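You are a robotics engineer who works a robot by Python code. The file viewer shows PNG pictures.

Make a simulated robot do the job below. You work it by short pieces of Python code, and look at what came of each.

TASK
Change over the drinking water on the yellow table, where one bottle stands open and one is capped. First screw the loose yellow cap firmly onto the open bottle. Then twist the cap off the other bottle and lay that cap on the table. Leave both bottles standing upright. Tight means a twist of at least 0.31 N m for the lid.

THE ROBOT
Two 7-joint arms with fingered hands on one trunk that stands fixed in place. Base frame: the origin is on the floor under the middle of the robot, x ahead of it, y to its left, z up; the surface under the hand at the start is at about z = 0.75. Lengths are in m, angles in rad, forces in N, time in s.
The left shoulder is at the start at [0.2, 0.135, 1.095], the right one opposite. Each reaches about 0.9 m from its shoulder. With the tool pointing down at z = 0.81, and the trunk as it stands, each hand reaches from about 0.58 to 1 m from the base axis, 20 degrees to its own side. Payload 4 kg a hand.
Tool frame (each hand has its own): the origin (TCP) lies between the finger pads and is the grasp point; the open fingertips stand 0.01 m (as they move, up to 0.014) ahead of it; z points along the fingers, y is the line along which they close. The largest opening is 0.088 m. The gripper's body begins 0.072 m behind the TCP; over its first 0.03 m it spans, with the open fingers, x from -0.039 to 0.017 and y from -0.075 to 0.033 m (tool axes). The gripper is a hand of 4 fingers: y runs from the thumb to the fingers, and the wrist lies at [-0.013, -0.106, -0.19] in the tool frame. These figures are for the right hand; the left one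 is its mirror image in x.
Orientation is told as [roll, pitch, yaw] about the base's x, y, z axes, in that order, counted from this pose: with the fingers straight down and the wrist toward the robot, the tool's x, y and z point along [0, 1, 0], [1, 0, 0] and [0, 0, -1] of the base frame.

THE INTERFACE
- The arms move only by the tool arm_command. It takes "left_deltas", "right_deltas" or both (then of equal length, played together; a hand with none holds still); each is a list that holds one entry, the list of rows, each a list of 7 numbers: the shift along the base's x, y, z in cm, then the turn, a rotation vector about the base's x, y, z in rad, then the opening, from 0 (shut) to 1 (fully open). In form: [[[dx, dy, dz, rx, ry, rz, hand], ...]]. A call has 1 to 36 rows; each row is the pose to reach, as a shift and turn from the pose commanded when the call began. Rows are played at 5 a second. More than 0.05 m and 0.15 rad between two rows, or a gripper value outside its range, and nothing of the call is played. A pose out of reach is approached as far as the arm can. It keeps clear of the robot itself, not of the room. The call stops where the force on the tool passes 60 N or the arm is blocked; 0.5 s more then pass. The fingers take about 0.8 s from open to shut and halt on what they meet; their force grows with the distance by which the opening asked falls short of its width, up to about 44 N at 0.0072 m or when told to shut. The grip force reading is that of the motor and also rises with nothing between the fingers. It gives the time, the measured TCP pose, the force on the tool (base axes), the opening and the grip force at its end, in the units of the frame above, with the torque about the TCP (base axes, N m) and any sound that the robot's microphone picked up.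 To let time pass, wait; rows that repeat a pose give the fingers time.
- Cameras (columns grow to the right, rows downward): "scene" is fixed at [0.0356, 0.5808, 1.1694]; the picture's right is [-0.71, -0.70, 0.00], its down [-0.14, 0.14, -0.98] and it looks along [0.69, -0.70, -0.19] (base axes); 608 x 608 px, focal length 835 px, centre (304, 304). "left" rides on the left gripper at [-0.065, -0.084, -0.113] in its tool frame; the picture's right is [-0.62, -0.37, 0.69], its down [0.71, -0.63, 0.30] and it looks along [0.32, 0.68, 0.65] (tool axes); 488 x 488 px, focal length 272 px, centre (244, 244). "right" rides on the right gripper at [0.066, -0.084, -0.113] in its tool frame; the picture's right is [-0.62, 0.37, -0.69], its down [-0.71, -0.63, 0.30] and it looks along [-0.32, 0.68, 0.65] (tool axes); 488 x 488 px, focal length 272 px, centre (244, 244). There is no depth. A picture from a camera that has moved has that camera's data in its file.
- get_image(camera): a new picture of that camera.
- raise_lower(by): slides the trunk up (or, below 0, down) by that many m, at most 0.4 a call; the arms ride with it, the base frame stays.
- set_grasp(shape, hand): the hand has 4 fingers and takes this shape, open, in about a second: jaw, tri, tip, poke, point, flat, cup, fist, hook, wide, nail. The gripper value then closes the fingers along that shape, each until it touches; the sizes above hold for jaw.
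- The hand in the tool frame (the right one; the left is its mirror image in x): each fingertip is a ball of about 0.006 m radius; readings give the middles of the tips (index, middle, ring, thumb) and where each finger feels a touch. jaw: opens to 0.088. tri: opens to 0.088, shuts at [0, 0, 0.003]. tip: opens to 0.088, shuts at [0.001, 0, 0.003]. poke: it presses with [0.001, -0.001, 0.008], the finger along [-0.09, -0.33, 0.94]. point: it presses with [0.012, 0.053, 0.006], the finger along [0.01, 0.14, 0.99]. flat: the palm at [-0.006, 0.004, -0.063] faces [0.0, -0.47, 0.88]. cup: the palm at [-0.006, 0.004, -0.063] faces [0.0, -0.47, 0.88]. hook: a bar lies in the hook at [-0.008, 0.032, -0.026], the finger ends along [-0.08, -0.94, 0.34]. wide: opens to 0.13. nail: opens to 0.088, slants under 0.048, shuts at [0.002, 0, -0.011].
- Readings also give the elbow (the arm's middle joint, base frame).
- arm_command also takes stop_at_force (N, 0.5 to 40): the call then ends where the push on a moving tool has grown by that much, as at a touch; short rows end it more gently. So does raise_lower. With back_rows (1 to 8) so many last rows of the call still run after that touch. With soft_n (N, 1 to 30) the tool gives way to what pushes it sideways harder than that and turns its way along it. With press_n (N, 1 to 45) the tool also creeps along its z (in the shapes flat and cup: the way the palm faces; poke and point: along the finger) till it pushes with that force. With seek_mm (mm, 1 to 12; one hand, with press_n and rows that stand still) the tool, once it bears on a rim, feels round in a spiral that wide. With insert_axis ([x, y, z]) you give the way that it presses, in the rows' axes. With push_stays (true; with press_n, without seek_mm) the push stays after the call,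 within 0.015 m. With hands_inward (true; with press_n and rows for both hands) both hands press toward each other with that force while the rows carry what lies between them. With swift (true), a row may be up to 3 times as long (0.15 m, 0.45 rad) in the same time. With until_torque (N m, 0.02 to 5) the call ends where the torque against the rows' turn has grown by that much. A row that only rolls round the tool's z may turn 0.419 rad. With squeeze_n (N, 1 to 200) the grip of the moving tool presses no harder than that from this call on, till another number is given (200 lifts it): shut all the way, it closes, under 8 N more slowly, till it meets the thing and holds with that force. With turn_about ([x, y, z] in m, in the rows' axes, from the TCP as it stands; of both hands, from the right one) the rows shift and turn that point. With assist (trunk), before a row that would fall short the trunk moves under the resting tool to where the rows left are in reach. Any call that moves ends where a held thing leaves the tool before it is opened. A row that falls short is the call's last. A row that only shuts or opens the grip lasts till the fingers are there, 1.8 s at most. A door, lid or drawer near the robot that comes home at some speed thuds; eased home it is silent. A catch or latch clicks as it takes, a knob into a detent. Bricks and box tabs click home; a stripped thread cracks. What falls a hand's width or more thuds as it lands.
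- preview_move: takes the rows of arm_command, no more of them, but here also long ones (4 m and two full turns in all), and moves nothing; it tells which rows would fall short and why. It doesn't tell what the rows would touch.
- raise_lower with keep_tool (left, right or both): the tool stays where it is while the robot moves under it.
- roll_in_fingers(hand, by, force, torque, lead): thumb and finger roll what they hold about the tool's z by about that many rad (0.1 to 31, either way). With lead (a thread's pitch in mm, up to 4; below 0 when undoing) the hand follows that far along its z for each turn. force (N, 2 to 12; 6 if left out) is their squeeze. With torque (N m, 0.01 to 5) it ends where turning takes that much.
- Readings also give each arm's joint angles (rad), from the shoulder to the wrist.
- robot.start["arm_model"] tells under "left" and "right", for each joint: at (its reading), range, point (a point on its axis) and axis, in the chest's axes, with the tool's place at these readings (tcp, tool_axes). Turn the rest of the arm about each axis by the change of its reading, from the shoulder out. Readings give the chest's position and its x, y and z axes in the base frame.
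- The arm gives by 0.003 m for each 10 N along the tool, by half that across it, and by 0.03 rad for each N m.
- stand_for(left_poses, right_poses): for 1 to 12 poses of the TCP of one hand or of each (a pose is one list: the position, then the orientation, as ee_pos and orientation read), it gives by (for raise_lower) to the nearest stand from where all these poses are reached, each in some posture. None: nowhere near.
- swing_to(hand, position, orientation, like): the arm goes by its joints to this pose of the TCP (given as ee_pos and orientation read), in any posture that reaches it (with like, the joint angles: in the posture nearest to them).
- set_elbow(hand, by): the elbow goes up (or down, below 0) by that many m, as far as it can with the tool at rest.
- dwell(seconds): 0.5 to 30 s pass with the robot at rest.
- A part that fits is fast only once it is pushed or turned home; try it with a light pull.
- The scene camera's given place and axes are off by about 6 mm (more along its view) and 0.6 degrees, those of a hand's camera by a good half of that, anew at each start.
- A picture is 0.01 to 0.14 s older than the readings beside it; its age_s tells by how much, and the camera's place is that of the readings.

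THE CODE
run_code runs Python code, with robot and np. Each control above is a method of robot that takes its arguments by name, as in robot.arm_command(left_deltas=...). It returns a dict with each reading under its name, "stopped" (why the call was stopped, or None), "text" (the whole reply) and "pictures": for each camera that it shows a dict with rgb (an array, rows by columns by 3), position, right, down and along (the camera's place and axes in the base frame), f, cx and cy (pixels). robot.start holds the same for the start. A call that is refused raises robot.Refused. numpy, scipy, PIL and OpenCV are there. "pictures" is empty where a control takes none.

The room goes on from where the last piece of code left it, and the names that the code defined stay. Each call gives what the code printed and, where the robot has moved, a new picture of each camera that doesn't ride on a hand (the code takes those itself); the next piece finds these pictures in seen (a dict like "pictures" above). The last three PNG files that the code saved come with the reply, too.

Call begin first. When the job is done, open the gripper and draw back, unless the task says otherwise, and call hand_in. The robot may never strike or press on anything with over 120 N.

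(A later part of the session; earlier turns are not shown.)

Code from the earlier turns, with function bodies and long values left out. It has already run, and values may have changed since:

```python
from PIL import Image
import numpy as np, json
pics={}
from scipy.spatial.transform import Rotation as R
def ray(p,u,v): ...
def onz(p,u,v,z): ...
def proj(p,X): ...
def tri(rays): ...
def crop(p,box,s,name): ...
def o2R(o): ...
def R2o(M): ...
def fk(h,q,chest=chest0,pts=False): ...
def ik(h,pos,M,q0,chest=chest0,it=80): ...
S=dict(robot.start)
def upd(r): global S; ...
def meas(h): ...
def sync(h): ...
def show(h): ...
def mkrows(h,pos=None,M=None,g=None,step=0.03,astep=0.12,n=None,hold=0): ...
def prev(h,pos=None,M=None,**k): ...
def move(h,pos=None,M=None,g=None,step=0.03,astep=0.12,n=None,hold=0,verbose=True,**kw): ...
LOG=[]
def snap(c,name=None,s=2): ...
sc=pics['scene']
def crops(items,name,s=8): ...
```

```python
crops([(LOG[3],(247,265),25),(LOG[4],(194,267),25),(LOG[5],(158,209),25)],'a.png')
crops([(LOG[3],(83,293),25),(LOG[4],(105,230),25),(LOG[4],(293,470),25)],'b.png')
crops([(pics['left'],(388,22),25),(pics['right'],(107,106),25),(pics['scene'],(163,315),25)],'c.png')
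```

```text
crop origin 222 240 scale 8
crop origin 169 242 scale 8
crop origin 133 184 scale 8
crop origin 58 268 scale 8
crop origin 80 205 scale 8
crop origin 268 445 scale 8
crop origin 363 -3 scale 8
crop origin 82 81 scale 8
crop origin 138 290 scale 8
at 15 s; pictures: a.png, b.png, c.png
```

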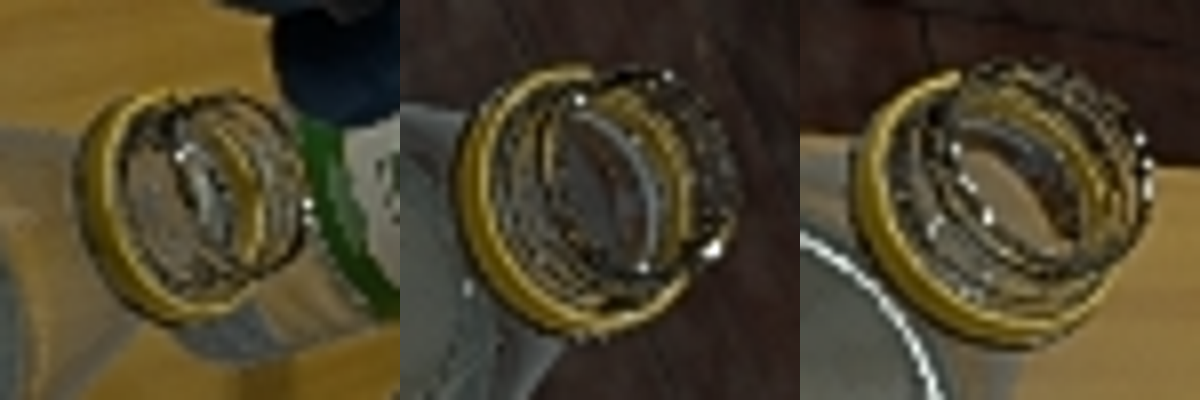

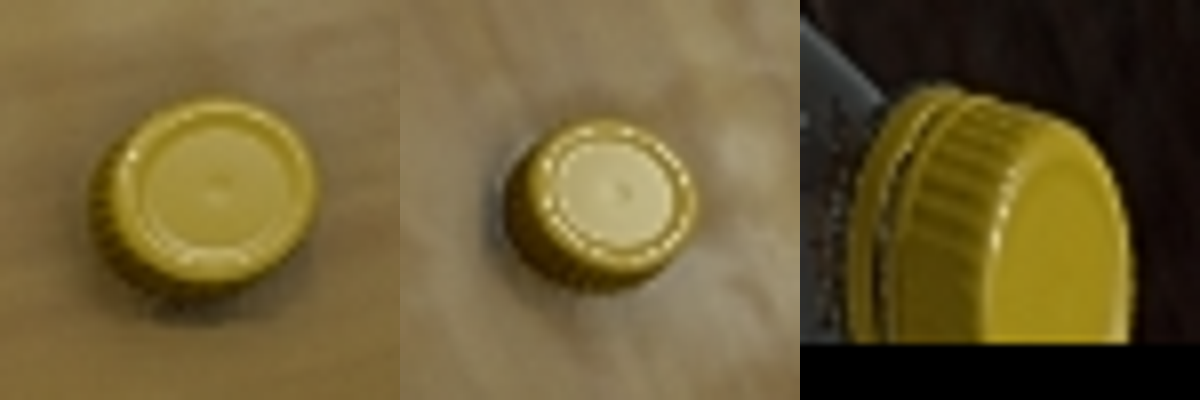

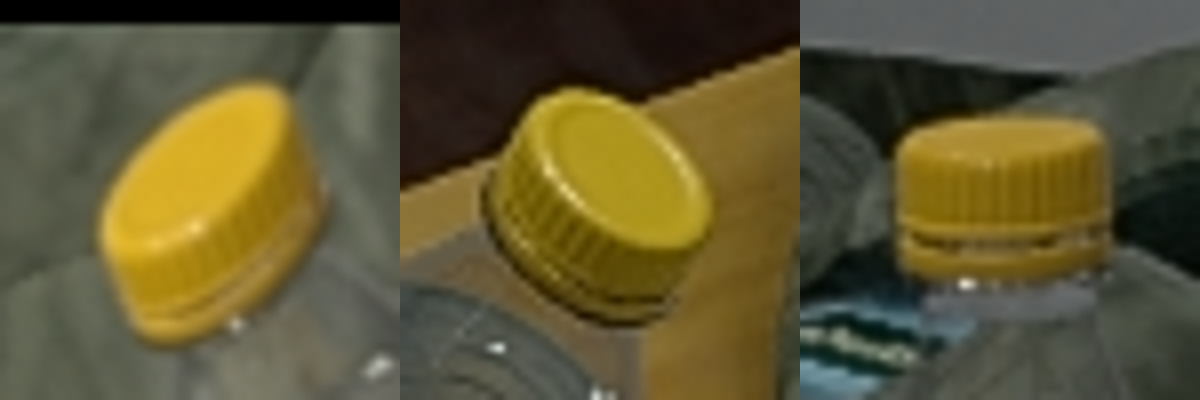

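```python
from scipy.optimize import least_squares
for c in pics: pics[c]=dict(pics[c]); pics[c]['cam']=c
OBS=[
('cap',LOG[0],81.25,217.5),('cap',LOG[1],59.0,249.6),('cap',LOG[2],403.75,179.75),('cap',sc,349,565.2),
('cap',LOG[3],58+217/8,268+190/8),('cap',LOG[4],80+213/8,205+194/8),
('ringA',LOG[0],193.75,221.75),('ringA',LOG[1],198.25,264),('ringA',LOG[2],263.4,129.9),('ringA',sc,295,353.5),
('ringA',LOG[3],222+175/8,240+207/8),('ringA',LOG[4],169+179/8,242+200/8),('ringA',LOG[5],133+192/8,184+207/8),
('mouthA',LOG[1],205.6,260.5),('mouthA',LOG[2],257.4,124.6),('mouthA',sc,294.75,339.5),
('mouthA',LOG[3],222+238/8,240+187/8),('mouthA',LOG[4],169+240/8,242+174/8),('mouthA',LOG[5],133+247/8,184+170/8),
('capB',pics['left'],363+196/8,-3+165/8),('capB',pics['right'],82+222/8,81+169/8),('capB',sc,138+203/8,290+138/8),('capB',LOG[4],268+263/8,445+258/8),
('corner',LOG[0],53/2,295/2),('corner',LOG[4],241.5/2,326/2),
]
sc['cam']='scene'
OBS=[(n,(pics['scene'] if p is sc else p),u,v) for n,p,u,v in OBS]
CAL={c:np.zeros(6) for c in ['scene','left','right']}
def cor(p,cal=None):
    c=(cal or CAL)[p['cam']]
    B=np.array([p['right'],p['down'],p['along']]).T
    B2=B@R.from_rotvec(c[3:]).as_matrix()
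    q=dict(p); q['position']=np.array(p['position'])+B@c[:3]; q['right'],q['down'],q['along']=B2.T
    return q
def BA(OBS,fixed={}):
    names=sorted({o[0] for o in OBS}-set(fixed))
    X0=[tri([ray(p,u,v) for n,p,u,v in OBS if n==nm])[0] for nm in names]
    def unpack(x):
        cal={c:x[6*i:6*i+6] for i,c in enumerate(['scene','left','right'])}
        P={nm:x[18+3*i:21+3*i] for i,nm in enumerate(names)}; P.update(fixed)
        return cal,P
    def res(x):
        cal,P=unpack(x); r=[]
        for n,p,u,v in OBS: r+=list((proj(cor(p,cal),P[n])-[u,v])/0.5)
        for c in cal:
            k=1 if c=='scene' else 0.55
            r+=list(cal[c][:3]/(0.006*k))+list(cal[c][3:]/(0.0105*k))
        if 'ringA' in P: r+=list((P['ringA'][:2]-P['mouthA'][:2])/0.0003)
        return np.array(r)
    s=least_squares(res,np.r_[np.zeros(18),np.ravel(X0)],x_scale=0.003)
    cal,P=unpack(s.x); C=np.linalg.inv(s.jac.T@s.jac); sd=np.sqrt(np.diag(C))
    for i,nm in enumerate(names): print(nm,P[nm],sd[18+3*i:21+3*i])
    print(cal); print('res px',(s.fun[:2*len(OBS)]*0.5).round(1))
    return cal,P
CAL,P=BA(OBS)
```

```text
cap [0.5218 0.0189 0.7568] [0.0005 0.0005 0.0028]
capB [ 0.8411 -0.0092  0.9619] [0.001  0.0006 0.0026]
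corner [0.4089 0.0992 0.7364] [0.0013 0.0021 0.0045]
mouthA [ 0.6225 -0.0113  0.9577] [0.0004 0.0004 0.0024]
ringA [ 0.6224 -0.0112  0.9448] [0.0004 0.0004 0.0024]
{'scene': array([-0.0018,  0.0027,  0.0037, -0.008 ,  0.0073,  0.0074]), 'left': array([-0.0018,  0.005 , -0.0003, -0.0022,  0.0021, -0.0016]), 'right': array([-0.0009,  0.0025, -0.0041, -0.0026, -0.0051, -0.0068])}
res px [ 0.6  0.6 -0.1  0.7 -0.  -0.2 -0.1  0.  -0.5 -0.4  0.3 -0.6  0.6  0.2 -0.9  0.4  0.3  0.6 -0.1 -0.9 -0.8 -0.7  0.3 -0.9  0.8  1.3 -0.6  0.7 -0.5
 -0.3  0.1  0.9 -0.3 -1.1  0.6 -1.   0.9  0.5  0.2 -0.  -1.1 -0.7  0.2  0.  -0.2  0.7 -0.1  0.3  0.3 -0.1]
at 15 s; pictures: none, as the robot has not moved
```

```python
prev('right',[0.522,0.019,1.02],[0,0,1.2])
move('right',[0.54,-0.04,1.04],[0,0,1.2],g=0.62)
move('right',[0.522,0.019,1.02],[0,0,1.2])
prev('right',[0.522,0.019,0.75],[0,0,1.2])
move('right',[0.522,0.019,0.90],[0,0,1.2],step=0.02)
p=snap('right','a.png'); p=snap('left','b.png')
print(S['right_elbow'],S['right_fingertips'])
```

```text
every row is in reach
right fingertips at the last pose, as now bent (base frame): [[0.535, 0.067, 1.02], [0.548, 0.063, 1.019], [0.541, 0.006, 1.068], [0.506, -0.028, 1.021]]
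right t 16.9 pos [0.5418, -0.0413, 1.0422] ori [-0.001, 0.005, 1.199] F [0.2, 0.0, 0.1] T [0.02, 0.01, -0.03] open 0.053 gf 0.0 q [0.07, 0.108, 0.045, 2.314, 0.981, 0.738, -1.984] stop None
right t 17.8 pos [0.5248, 0.0191, 1.0229] ori [0.0, 0.003, 1.198] F [0.8, -0.5, 0.0] T [0.02, -0.01, 0.02] open 0.0535 gf 0.0 q [-0.033, 0.126, 0.148, 2.382, 1.141, 0.574, -1.991] stop None
every row is in reach
right fingertips at the last pose, as now bent (base frame): [[0.528, 0.052, 0.748], [0.542, 0.047, 0.749], [0.541, 0.006, 0.799], [0.511, -0.013, 0.75]]
right t 19.5 pos [0.5245, 0.0166, 0.9028] ori [0.0, 0.001, 1.198] F [-0.2, 0.2, -0.2] T [0.01, -0.01, -0.01] open 0.0535 gf 0.1 q [-0.063, 0.475, 0.115, 2.461, 1.84, 0.513, -2.829] stop None
pic 6 right
pic 7 left
[0.3964, -0.1192, 1.3976] [[0.0077, 0.0328, 0.0044], [-0.0074, 0.0333, 0.0033], [-0.0215, -0.0061, -0.047], [0.0001, -0.034, 0.0015]]
at 19 s; pictures: scene, a.png, b.png
```

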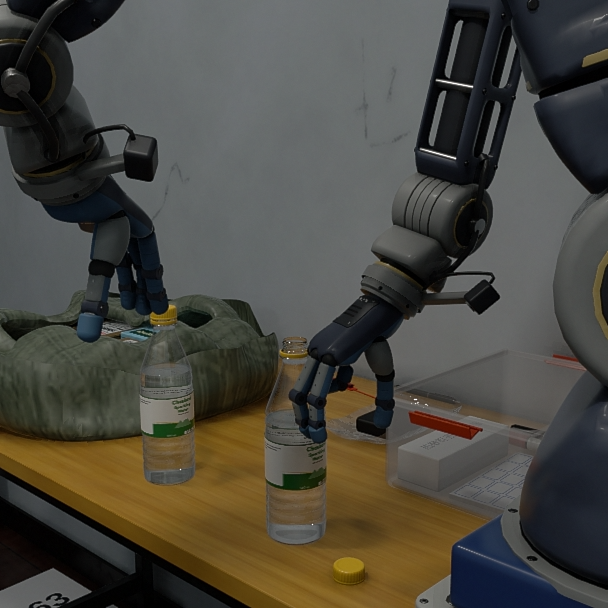

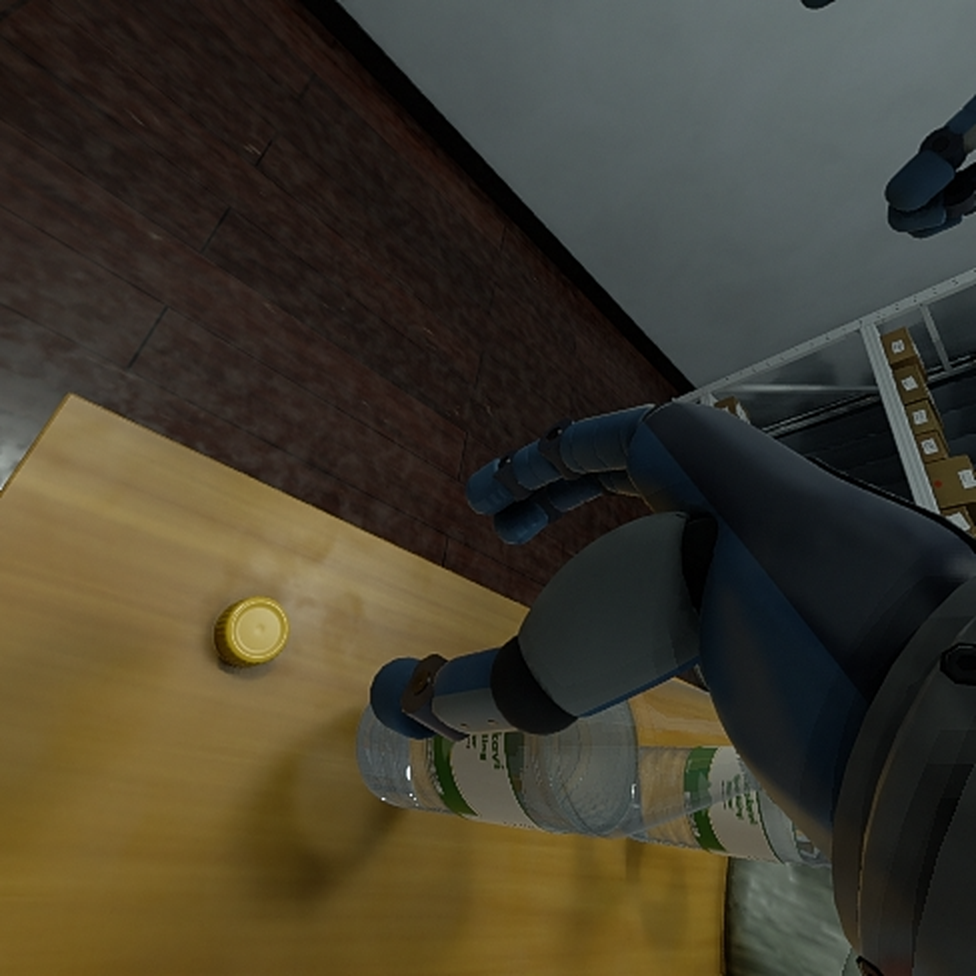

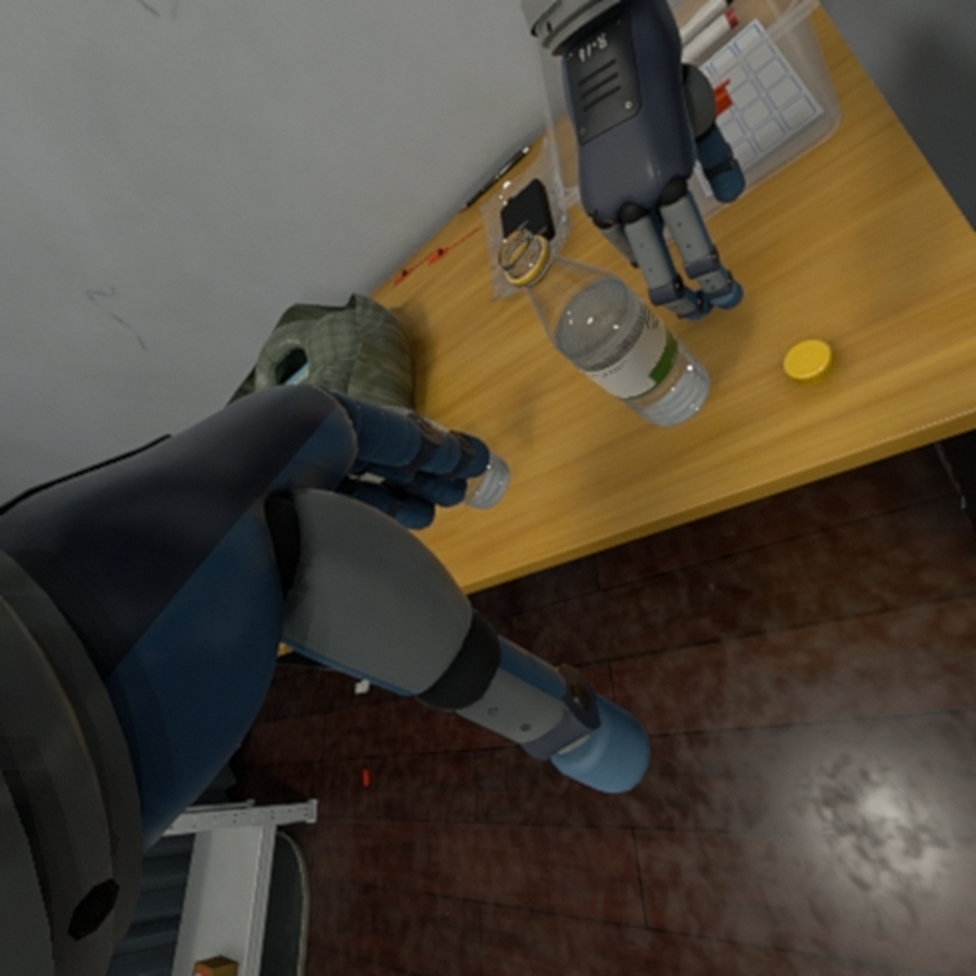

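```python
sync('right')
prev('right',[0.522,0.019,0.75],[0,0,1.1])
move('right',[0.522,0.019,0.80],[0,0,1.1],step=0.015,hold=1)
p=snap('right','a.png'); p=snap('left','b.png')
print(S['right_elbow'],S['right_fingertips'])
crops([(LOG[6],(128,315),30)],'c.png')
```

```text
every row is in reach
right fingertips at the last pose, as now bent (base frame): [[0.529, 0.054, 0.745], [0.542, 0.047, 0.746], [0.537, 0.006, 0.796], [0.506, -0.009, 0.747]]
right t 21.6 pos [0.5209, 0.0217, 0.7994] ori [0.003, 0.003, 1.101] F [-0.4, 0.9, 0.3] T [-0.01, 0.03, -0.03] open 0.0535 gf 0.1 q [-0.569, 0.887, -0.4, 2.435, 2.232, 0.967, -3.005] stop None
pic 8 right
pic 9 left
[0.4604, 0.0185, 1.2972] [[0.0077, 0.0328, 0.0044], [-0.0074, 0.0333, 0.0033], [-0.0215, -0.0061, -0.047], [0.0001, -0.034, 0.0015]]
crop origin 98 285 scale 8
at 22 s; pictures: scene, a.png, b.png, c.png
```

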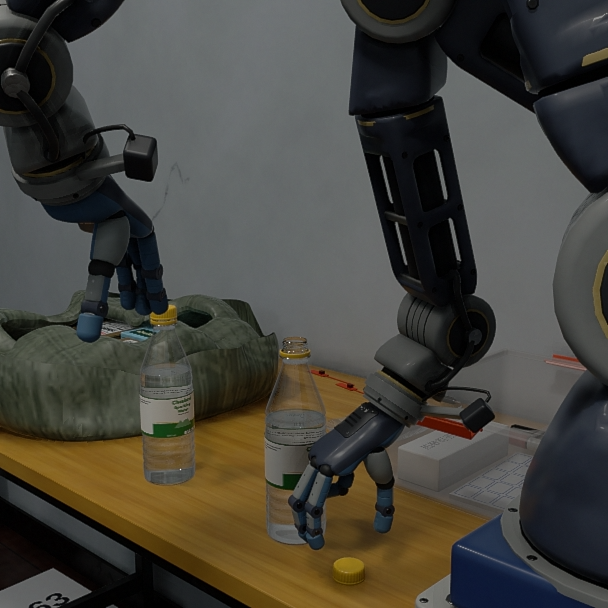

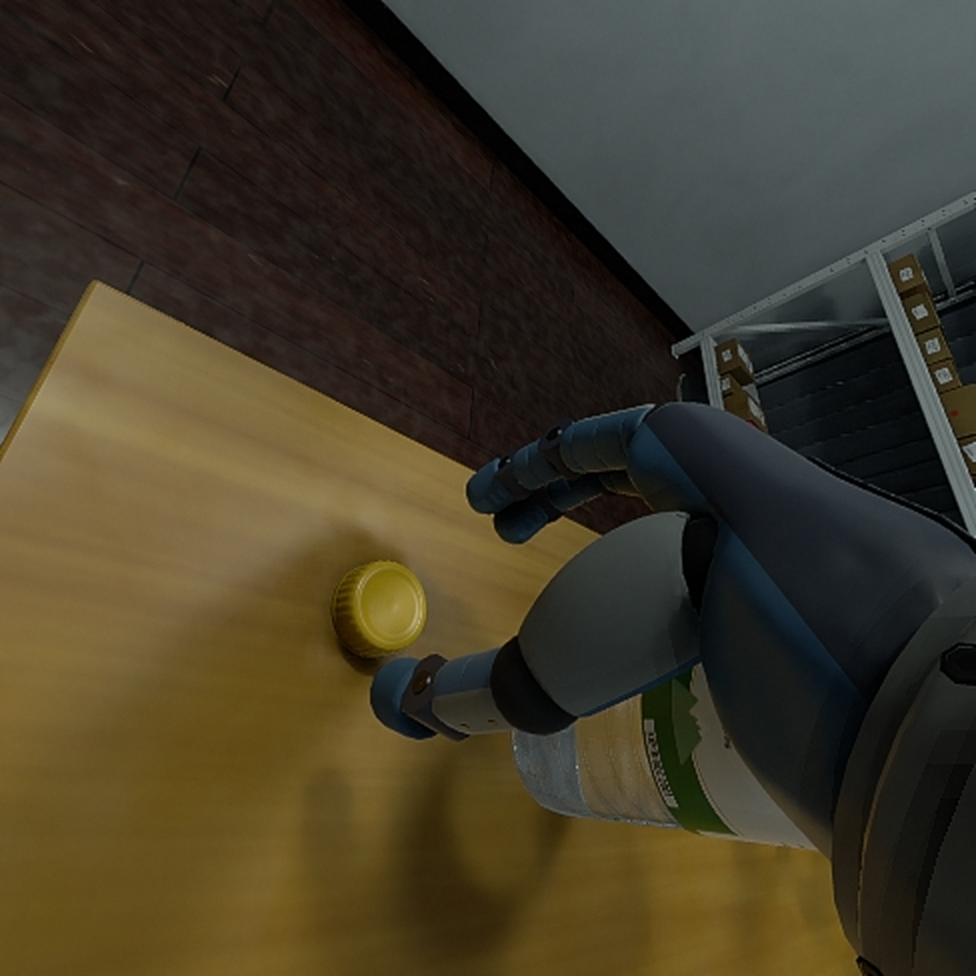

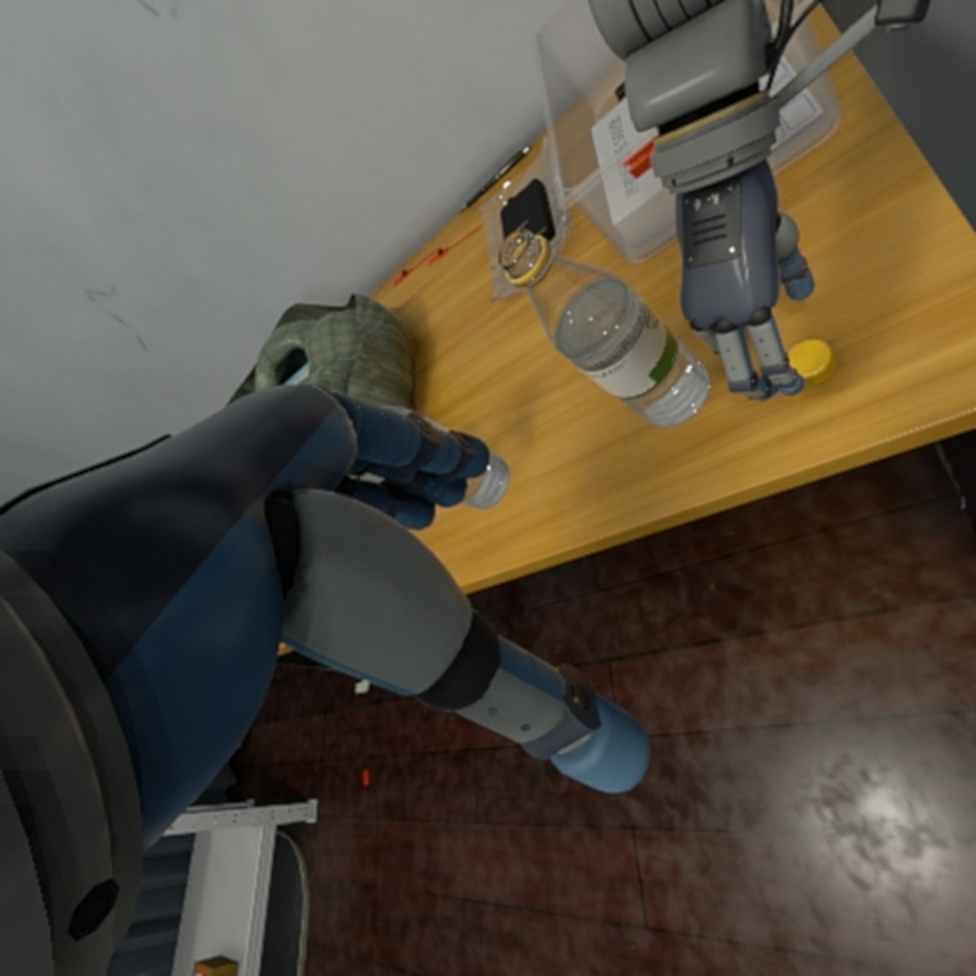

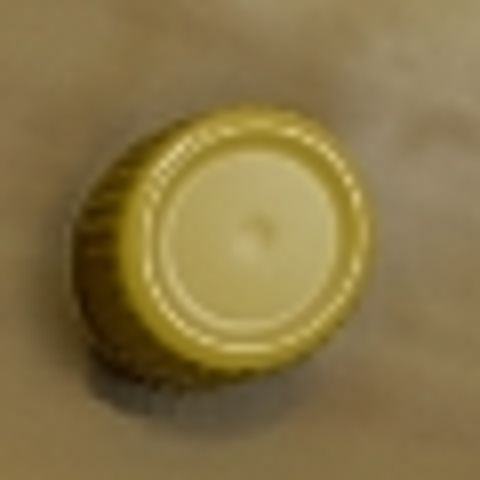

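```python
crops([(LOG[8],(190,305),35)],'c.png')
OBS+=[('cap',LOG[6],98+248/8,285+236/8),('cap',LOG[8],390/2,606/2),('corner',LOG[6],70.5/2,393.5/2),('corner',LOG[8],95/2,281/2)]
CAL,P=BA(OBS)
```

```text
crop origin 155 270 scale 8
cap [0.5225 0.0191 0.7597] [0.0004 0.0004 0.0025]
capB [ 0.8417 -0.0099  0.9629] [0.001  0.0006 0.0026]
corner [0.4141 0.0931 0.7481] [0.0004 0.0012 0.0029]
mouthA [ 0.6222 -0.0112  0.959 ] [0.0004 0.0003 0.0024]
ringA [ 0.6222 -0.0111  0.9462] [0.0004 0.0003 0.0024]
{'scene': array([ 0.0006,  0.002 ,  0.0089, -0.0077,  0.0046,  0.0089]), 'left': array([-0.0022,  0.0054,  0.0003,  0.0019,  0.0009, -0.0007]), 'right': array([-0.0021,  0.0013, -0.0054, -0.0051,  0.0019, -0.0055])}
res px [ 0.3  0.2 -0.1  0.6 -0.3 -0.2 -0.2 -0.1 -0.2 -0.6  0.2 -0.6  0.2  0.1 -0.8  0.4  0.4  0.7  0.  -0.9 -0.8 -0.7  0.7 -0.9  0.8  1.5 -0.6  0.7 -0.4
 -0.2  0.2  0.9 -0.4 -1.   1.  -1.1  0.9  0.8  0.3 -0.2 -1.4 -0.6 -0.   0.1 -0.1  0.8  0.9  1.1 -0.5 -0.4  0.1 -0.2 -0.4  0.3 -0.4 -0.7  0.1  0. ]
at 22 s; pictures: c.png
```

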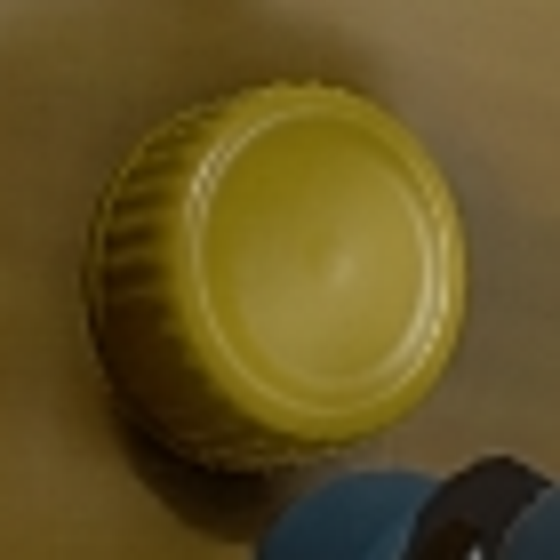

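```python
sync('right')
move('right',[0.5225,0.019,0.785],[0,0,0.95],step=0.01,astep=0.05,hold=2)
sync('right')
r=move('right',[0.5225,0.019,0.745],[0,0,0.95],step=0.002,stop_at_force=2.5)
print(r['text'])
p=snap('right','a.png')
```

```text
right t 22.8 pos [0.523, 0.0177, 0.7846] ori [-0.002, -0.002, 0.949] F [-0.4, 1.0, 0.5] T [0.01, 0.01, -0.02] open 0.0535 gf 0.0 q [-0.688, 0.976, -0.485, 2.457, 2.396, 1.07, -2.916] stop None
SYNC; text: ["right joints allow a turn about the tool's z of: [0.524, -1.047]", "stopped in row 15 (right hand): the force on the tool changed by as much as was asked; the commanded pose now lies on the row's line, as far along as the tool got"]
right t 26.3 pos [0.522, 0.0198, 0.7605] ori [-0.004, 0.0, 0.947] F [0.6, 0.4, -0.2] T [0.02, -0.01, 0.0] open 0.0536 gf 0.1 q [-0.871, 1.166, -0.651, 2.421, 2.428, 1.255, -2.758] stop stopped in row 15 (right hand): the force on the tool changed by as much as was asked; the commanded pose now lies on the row's line, as far along as the tool got
clock: 26.3
left_ee_pos: [0.5798, 0.2199, 1.0297]
left_orientation: [-0.003, -0.003, -1.098]
left_contact_force: [-0.2, -0.2, -0.4]
left_torque: [0.01, 0.04, -0.02]
left_opening: 0.0876
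left_grasp_force: 0.0
left_shape: jaw
left_fingertips: [[-0.0053, 0.0483, 0.0018], [0.0091, 0.0499, 0.0022], [0.0229, 0.0492, -0.0003], [-0.0009, -0.05, 0.0009]]
left_joint angles: [0.436, 0.304, -0.072, 2.086, 0.845, 0.977, -2.171]
left_elbow: [0.3287, 0.2012, 1.4283]
right_ee_pos: [0.522, 0.0198, 0.7605]
right_orientation: [-0.004, 0.0, 0.947]
right_contact_force: [0.6, 0.4, -0.2]
right_torque: [0.02, -0.01, 0.0]
right_opening: 0.0536
right_grasp_force: 0.1
right_shape: tri
right_fingertips: [[0.0077, 0.0328, 0.0044], [-0.0074, 0.0333, 0.0033], [-0.0215, -0.0061, -0.047], [0.0001, -0.034, 0.0015]]
right_joint angles: [-0.871, 1.166, -0.651, 2.421, 2.428, 1.255, -2.758]
right_elbow: [0.4374, 0.1137, 1.2102]
right joints allow a turn about the tool's z of: [0.524, -1.047]
trunk travel left (down, up): [-0.55, 0.22]
chest position: [0.2017, 0.0016, 1.0947]
chest axes: [[1.0, 0.0, -0.0014], [0.0, 1.0, -0.0004], [0.0014, 0.0004, 1.0]]
stopped in row 15 (right hand): the force on the tool changed by as much as was asked; the commanded pose now lies on the row's line, as far along as the tool got
pic 10 right
at 26 s; pictures: scene, a.png
```

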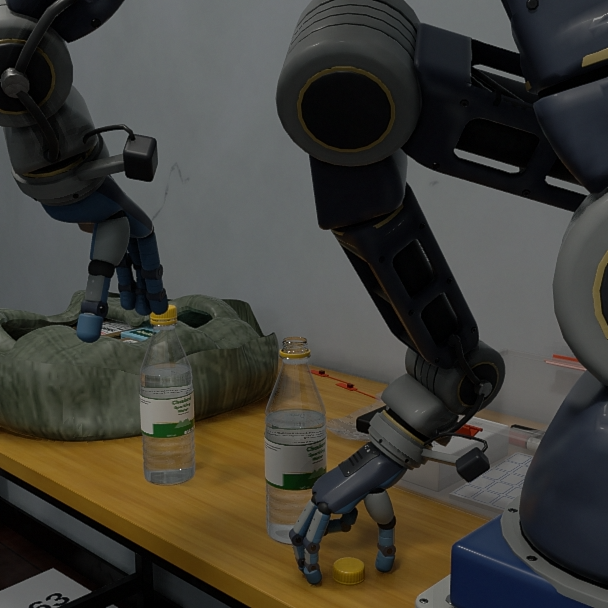

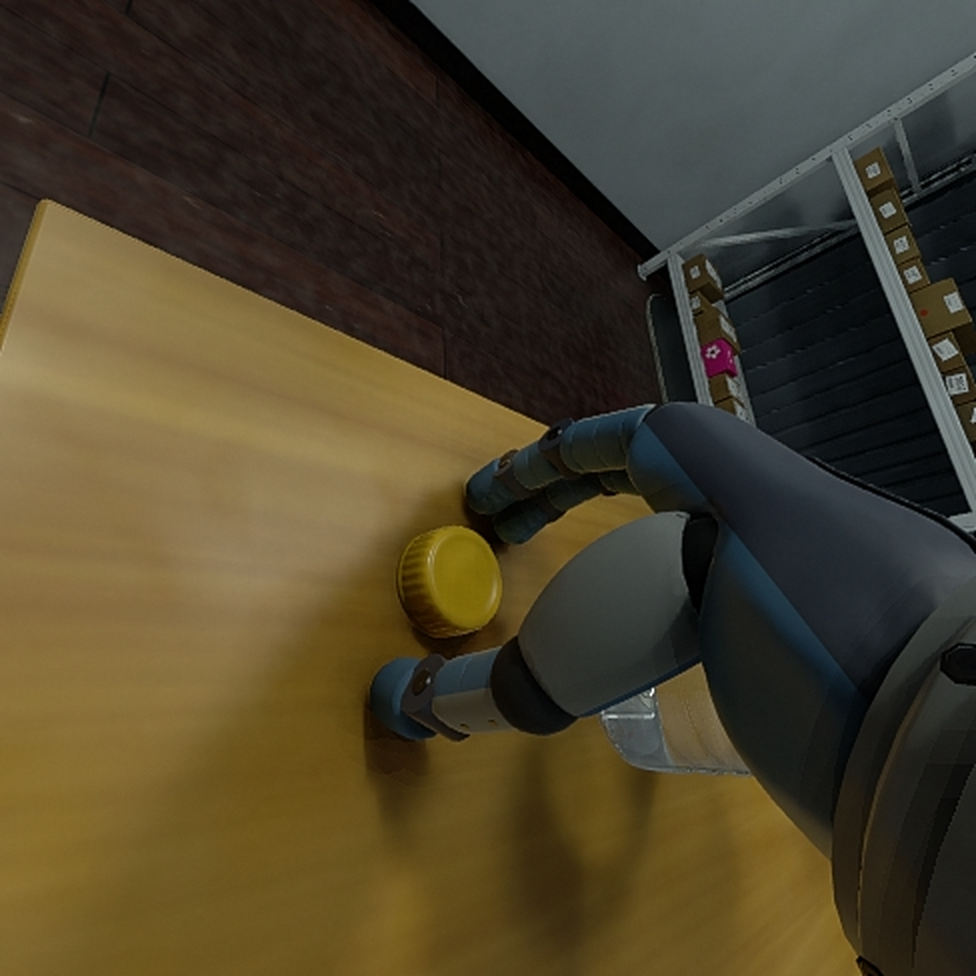

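```python
p0,M0=meas('right')
move('right',p0+[0,0,0.0012],M0,hold=1)
r=move('right',g=0.0,squeeze_n=12,hold=5)
print([l for l in r['text'].split('\n') if 'right' in l])
p=snap('right','a.png')
```

```text
right t 27.1 pos [0.5223, 0.0181, 0.7607] ori [-0.004, 0.0, 0.947] F [0.0, -0.1, 0.1] T [0.01, 0.01, -0.01] open 0.0536 gf 0.2 q [-0.873, 1.161, -0.653, 2.424, 2.426, 1.251, -2.756] stop None
right t 29.8 pos [0.5224, 0.0181, 0.7608] ori [-0.004, 0.0, 0.947] F [-0.4, -0.4, 0.2] T [0.0, 0.0, 0.0] open 0.0234 gf 10.8 q [-0.873, 1.161, -0.653, 2.424, 2.426, 1.251, -2.756] stop None
['right_ee_pos: [0.5224, 0.0181, 0.7608]', 'right_orientation: [-0.004, 0.0, 0.947]', 'right_contact_force: [-0.4, -0.4, 0.2]', 'right_mean force: [-0.07, 0.11, 0.11]', 'right_torque: [0.0, 0.0, 0.0]', 'right_opening: 0.0234', 'right_grasp_force: 10.8', 'right_shape: tri', 'right_fingertips: [[0.0081, 0.0168, 0.0032], [-0.0075, 0.0158, 0.0026], [-0.022, -0.005, -0.0543], [0.0004, -0.0207, 0.0017]]', 'right_touch: [[0.0073, 0.0138, 0.0032], [-0.0054, 0.0124, 0.0012], -, [-0.0008, -0.0168, 0.002]]', 'right_joint angles: [-0.873, 1.161, -0.653, 2.424, 2.426, 1.251, -2.756]', 'right_elbow: [0.4372, 0.1123, 1.2117]', "right joints allow a turn about the tool's z of: [0.524, -1.047]"]
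pic 11 right
at 30 s; pictures: scene, a.png
```

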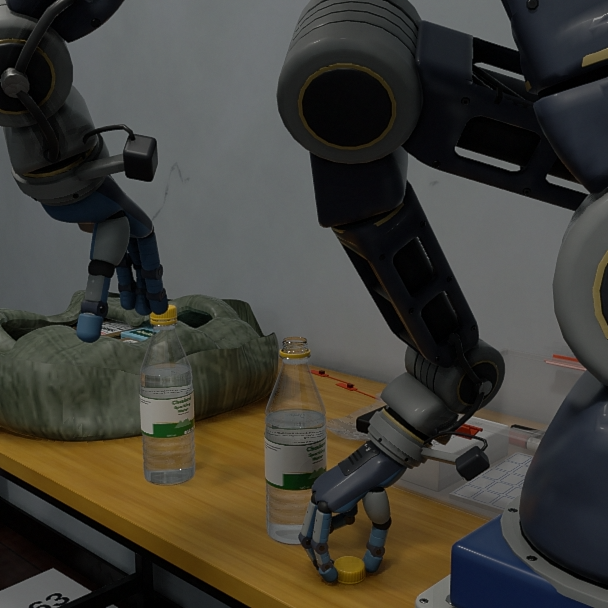

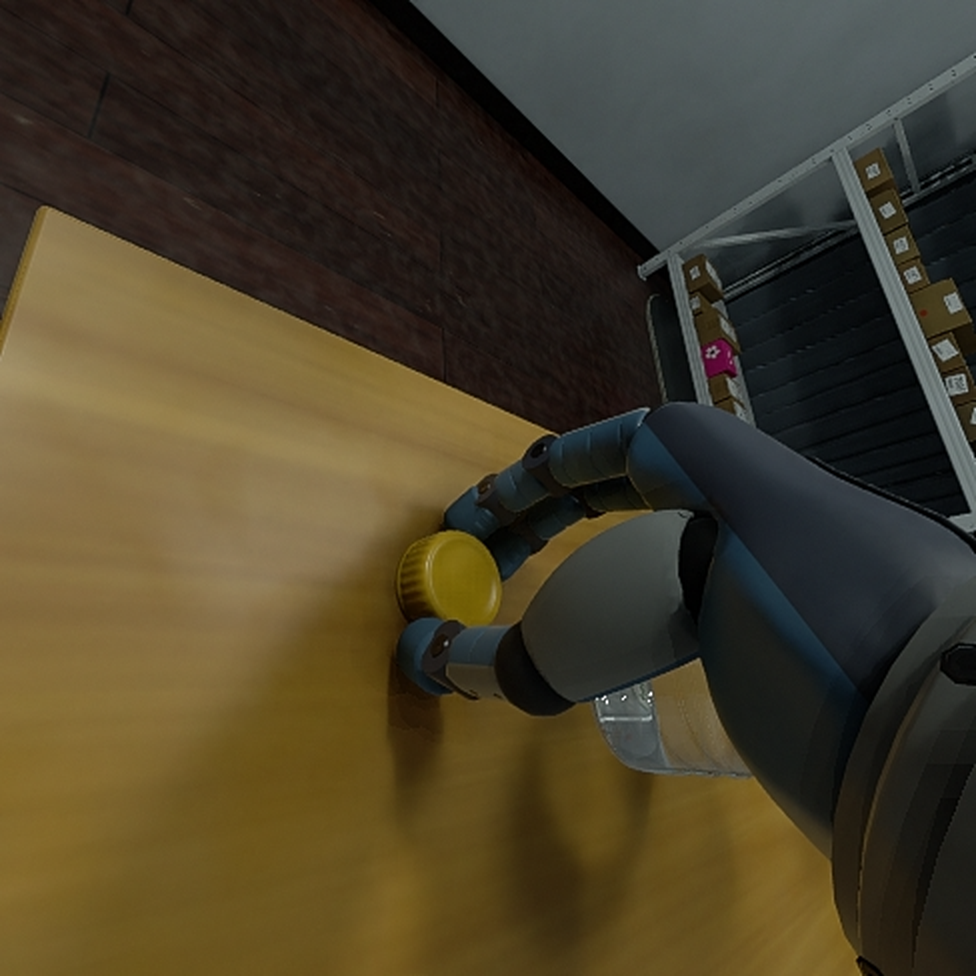

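```python
def circ(pts):
    pts=np.array(pts)[:,:2]; A=np.c_[2*pts,np.ones(len(pts))]; b=(pts**2).sum(1)
    s=np.linalg.lstsq(A,b,rcond=None)[0]; return s[:2],np.sqrt(s[2]+s[:2]@s[:2])
ft=np.array(S['right_fingertips']); print(circ(ft[[0,1,3]]))
sync('right'); p0,M0=meas('right'); GRASP_POSE=(p0,M0)
move('right',p0+[0,0,0.04],M0,step=0.008)
p=snap('right')
prev('right',[0.522,0.0,1.02],[0,0,1.1])
move('right',[0.522,0.0,1.02],[0,0,1.1],step=0.015)
p=snap('right','a.png')
print(S['right_fingertips'],S.get('right_touch'),S['right_elbow'])
crops([(LOG[11],(225,290),40),(LOG[-2],(225,290),40),(LOG[-1],(225,290),40)],'b.png',s=6)
```

```text
(array([ 0.0014, -0.0014]), np.float64(0.01935604022019817))
right t 31.5 pos [0.5225, 0.0201, 0.8001] ori [-0.004, 0.0, 0.947] F [0.5, -0.3, 0.1] T [0.01, 0.0, -0.02] open 0.0227 gf 11.9 q [-0.902, 1.038, -0.717, 2.475, 2.337, 1.201, -2.719] stop None
pic 12 right
every row is in reach
right fingertips at the last pose, as now bent (base frame): [[0.522, 0.02, 1.016], [0.536, 0.011, 1.017], [0.539, -0.012, 1.075], [0.512, -0.016, 1.018]]
right t 35.0 pos [0.5235, 0.0006, 1.0205] ori [0.003, -0.001, 1.106] F [-0.7, 0.4, 0.0] T [-0.01, 0.02, -0.02] open 0.0215 gf 12.2 q [-1.21, 0.23, -1.185, 2.426, 1.344, 0.782, -2.129] stop None
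pic 13 right
[[0.0077, 0.0159, 0.0036], [-0.0067, 0.0148, 0.0035], [-0.0213, -0.0034, -0.0546], [-0.0018, -0.0211, 0.002]] [[0.0056, 0.0129, 0.0025], [-0.0066, 0.0115, 0.0028], None, [-0.0006, -0.0173, 0.0019]] [0.265, -0.0577, 1.4447]
crop origin 185 250 scale 6
crop origin 185 250 scale 6
crop origin 185 250 scale 6
at 35 s; pictures: scene, a.png, b.png
```

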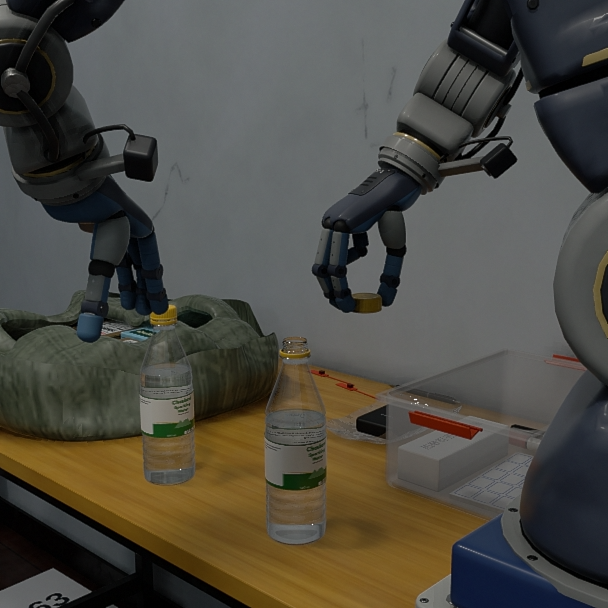

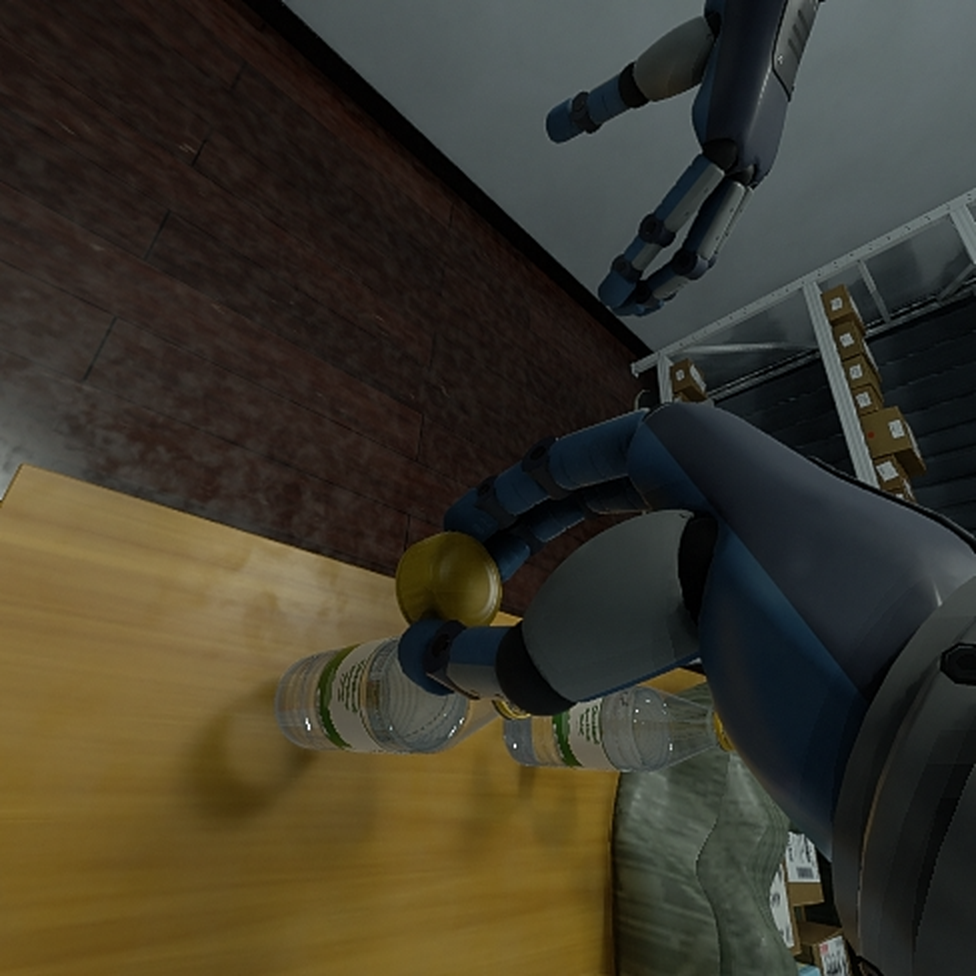

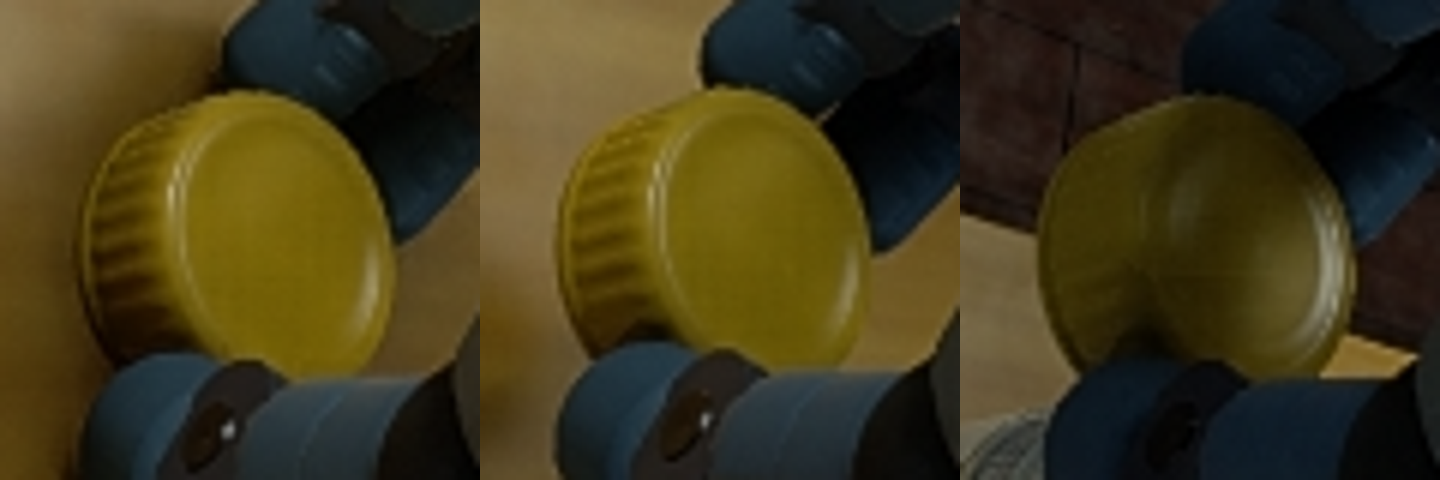

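```python
OBS2=[o for o in OBS if o[0]!='corner' or True]
OBS2+=[('cap',LOG[10],460/2,578.5/2)]
# cap height from the scene picture
for zc in [0.763,0.764,0.765]:
    print(zc); cal,PP=BA(OBS2,fixed={'cap':np.array([0.5225,0.0190,zc])})
s=cor(pics['scene'],cal)
for z in [0.749,0.750,0.751]: print('cap bottom front',proj(s,[0.5225-0.0155*0.66,0.019+0.0155*0.75,z]),'seen',(240+436/4,320+1058/4))
print('bottle dia',61.5/835.2*((np.array([0.622,-0.011,0.84])-s['position'])@s['along']))
prev('left',[0.60,0.20,0.90],[-np.pi/2,0,0.0])
for yaw in [0,0.3]:
    print(robot.stand_for(left_poses=[[0.622,-0.011,0.85,-np.pi/2,0,yaw],[0.842,-0.011,0.85,-np.pi/2,0,yaw]])['text'])
    for x in [0.622,0.842]:
        q,e=ik('left',np.array([x,-0.011,0.85]),o2R([-np.pi/2,0,yaw]),S['left_joint angles']); print(q,e,fk('left',q,pts=True)[2][3])
```

```text
0.763
capB [ 0.8422 -0.01    0.9676] [0.0009 0.0006 0.0008]
corner [0.4139 0.0934 0.7529] [0.0004 0.0012 0.0017]
mouthA [ 0.6222 -0.0111  0.9637] [0.0003 0.0003 0.0005]
ringA [ 0.6222 -0.011   0.9508] [0.0003 0.0003 0.0005]
{'scene': array([-0.001 , -0.001 ,  0.0047, -0.0058,  0.0065,  0.0088]), 'left': array([-0.0047,  0.0047, -0.0031,  0.0027, -0.0006, -0.0017]), 'right': array([ 0.0016, -0.0012, -0.0088, -0.0084,  0.0005, -0.0054])}
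res px [ 0.3  0.4 -0.   0.8 -0.1  0.1 -0.2  0.  -0.1 -0.5  0.  -0.4  0.3 -0.  -0.8  0.4  0.3  0.6 -0.  -1.  -1.  -0.8  0.8 -0.7  0.8  1.6 -0.6  0.7 -0.5
 -0.3  0.2  0.8 -0.6 -1.1  1.1 -0.9  0.8  1.   0.1 -0.3 -1.1 -0.7  0.1  0.2 -0.2  0.7  1.1  0.7 -0.2 -0.8 -0.4  0.2 -1.8  1.3 -0.2 -0.8 -0.1  0.4
  1.6 -1.5]
0.764
capB [ 0.8421 -0.01    0.9686] [0.0009 0.0006 0.0008]
corner [0.4139 0.0934 0.7539] [0.0004 0.0012 0.0017]
mouthA [ 0.6222 -0.011   0.9646] [0.0003 0.0003 0.0005]
ringA [ 0.6222 -0.011   0.9518] [0.0003 0.0003 0.0005]
{'scene': array([-0.0011, -0.0014,  0.0046, -0.0052,  0.0065,  0.0086]), 'left': array([-0.0053,  0.0046, -0.0036,  0.0031, -0.0008, -0.0019]), 'right': array([ 0.0023, -0.0015, -0.0094, -0.0084,  0.0005, -0.0054])}
res px [ 0.3  0.4 -0.   0.8 -0.1  0.1 -0.2  0.  -0.1 -0.5  0.  -0.4  0.3 -0.  -0.8  0.4  0.3  0.6 -0.  -1.  -1.  -0.8  0.8 -0.7  0.7  1.6 -0.6  0.7 -0.5
 -0.3  0.2  0.8 -0.6 -1.1  1.1 -0.9  0.8  1.   0.1 -0.3 -1.1 -0.7  0.1  0.2 -0.2  0.7  1.1  0.7 -0.2 -0.8 -0.4  0.2 -1.7  1.3 -0.2 -0.8 -0.1  0.4
  1.7 -1.5]
0.765
capB [ 0.8421 -0.01    0.9696] [0.0009 0.0006 0.0008]
corner [0.414  0.0934 0.7549] [0.0004 0.0012 0.0017]
mouthA [ 0.6222 -0.011   0.9656] [0.0003 0.0003 0.0005]
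ringA [ 0.6222 -0.0109  0.9527] [0.0003 0.0003 0.0005]
{'scene': array([-0.0012, -0.0018,  0.0045, -0.0046,  0.0065,  0.0084]), 'left': array([-0.0059,  0.0044, -0.0042,  0.0035, -0.0009, -0.002 ]), 'right': array([ 0.0029, -0.0018, -0.01  , -0.0083,  0.0005, -0.0055])}
res px [ 0.3  0.4 -0.   0.8 -0.1  0.1 -0.2  0.  -0.1 -0.5  0.1 -0.4  0.3 -0.  -0.8  0.4  0.3  0.6 -0.  -1.  -1.  -0.8  0.8 -0.7  0.7  1.6 -0.6  0.7 -0.5
 -0.3  0.2  0.8 -0.6 -1.1  1.1 -0.9  0.8  0.9  0.2 -0.3 -1.1 -0.8  0.1  0.2 -0.2  0.7  1.1  0.7 -0.2 -0.8 -0.4  0.2 -1.7  1.3 -0.2 -0.7 -0.1  0.4
  1.7 -1.5]
cap bottom front [348.8755 589.0031] seen (349.0, 584.5)
cap bottom front [348.8793 588.0392] seen (349.0, 584.5)
cap bottom front [348.8832 587.0749] seen (349.0, 584.5)
bottle dia 0.06459404090494635
every row is in reach
left fingertips at the last pose, as now bent (base frame): [[0.649, 0.198, 0.904], [0.65, 0.197, 0.89], [0.65, 0.2, 0.876], [0.55, 0.199, 0.899]]
by: -0.2
[ 0.4689  1.345   0.3168  2.0849  1.9031  1.3539 -1.9234] 1.532671012939685e-05 [0.5267 0.2877 1.14  ]
[ 0.2825  1.4634  0.3334  1.2538  1.8283  1.1207 -1.2673] 6.54794525523837e-05 [0.5523 0.225  1.0974]
by: 0.0
[ 0.504   1.4288  0.4096  2.2303  2.2026  1.5018 -2.2038] 2.3833955997266542e-05 [0.5249 0.2974 1.1109]
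[ 0.3276  1.4275  0.4458  1.5072  2.2331  1.091  -1.6763] 2.0204975311330787e-05 [0.5486 0.2369 1.112 ]
at 35 s; pictures: scene
```

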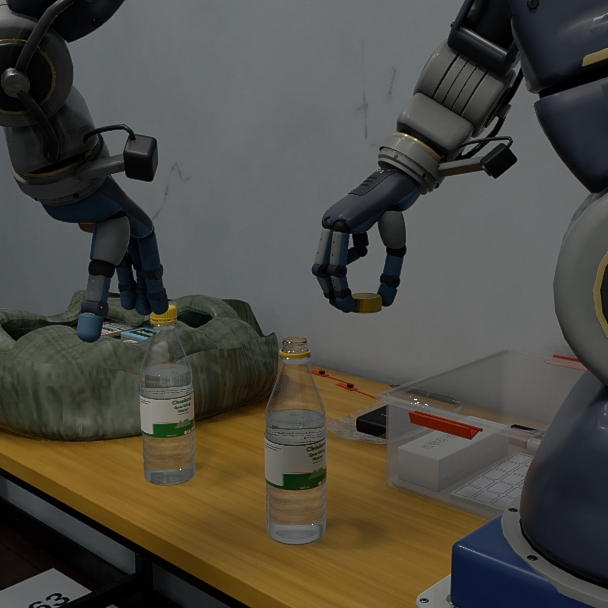

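```python
CAL,P=BA(OBS2,fixed={'cap':np.array([0.5225,0.0190,0.762])})
A=P['mouthA'].copy(); Bc=P['capB'].copy()
ML=o2R([-np.pi/2,0,0.15]); zL=ML[:,2]
sync('left')
gA=np.array([A[0],A[1],0.845])
prev('left',gA-0.20*zL+[0,0,0.06],ML)
move('left',gA-0.20*zL+[0,0,0.06],ML,astep=0.1)
sync('left')
prev('left',gA,ML)
move('left',gA-0.12*zL,ML,step=0.02,hold=1)
p=snap('left','a.png')
```

```text
capB [ 0.8422 -0.01    0.9666] [0.0009 0.0006 0.0008]
corner [0.4139 0.0934 0.752 ] [0.0004 0.0012 0.0017]
mouthA [ 0.6222 -0.0111  0.9627] [0.0003 0.0003 0.0005]
ringA [ 0.6222 -0.011   0.9499] [0.0003 0.0003 0.0005]
{'scene': array([-0.001 , -0.0006,  0.0047, -0.0064,  0.0064,  0.0089]), 'left': array([-0.0042,  0.0049, -0.0026,  0.0023, -0.0005, -0.0016]), 'right': array([ 0.0009, -0.0009, -0.0082, -0.0085,  0.0005, -0.0053])}
res px [ 0.3  0.4 -0.   0.9 -0.1  0.1 -0.2  0.  -0.1 -0.5  0.  -0.4  0.3 -0.  -0.8  0.4  0.4  0.6 -0.  -1.  -1.  -0.8  0.8 -0.8  0.8  1.6 -0.6  0.7 -0.5
 -0.3  0.2  0.8 -0.5 -1.1  1.1 -0.9  0.8  1.   0.1 -0.3 -1.1 -0.7  0.1  0.2 -0.3  0.7  1.1  0.7 -0.2 -0.8 -0.4  0.2 -1.8  1.3 -0.2 -0.8 -0.1  0.4
  1.6 -1.5]
every row is in reach
left fingertips at the last pose, as now bent (base frame): [[0.641, 0.192, 0.91], [0.642, 0.191, 0.896], [0.642, 0.194, 0.882], [0.543, 0.179, 0.905]]
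left t 39.5 pos [0.5918, 0.1881, 0.9049] ori [-1.571, 0.004, 0.148] F [0.5, 0.1, 0.0] T [0.0, -0.02, 0.03] open 0.0876 gf 0.0 q [0.796, 1.136, 0.082, 2.124, 1.613, 1.499, -1.689] stop None
every row is in reach
left fingertips at the last pose, as now bent (base frame): [[0.671, -0.007, 0.85], [0.673, -0.008, 0.836], [0.672, -0.005, 0.822], [0.573, -0.021, 0.845]]
left t 41.1 pos [0.6041, 0.1071, 0.8439] ori [-1.567, -0.002, 0.151] F [-0.6, -0.8, 0.3] T [0.02, -0.04, -0.01] open 0.0876 gf 0.0 q [0.682, 1.335, 0.18, 2.103, 1.773, 1.449, -1.894] stop None
pic 14 left
at 41 s; pictures: scene, a.png
```

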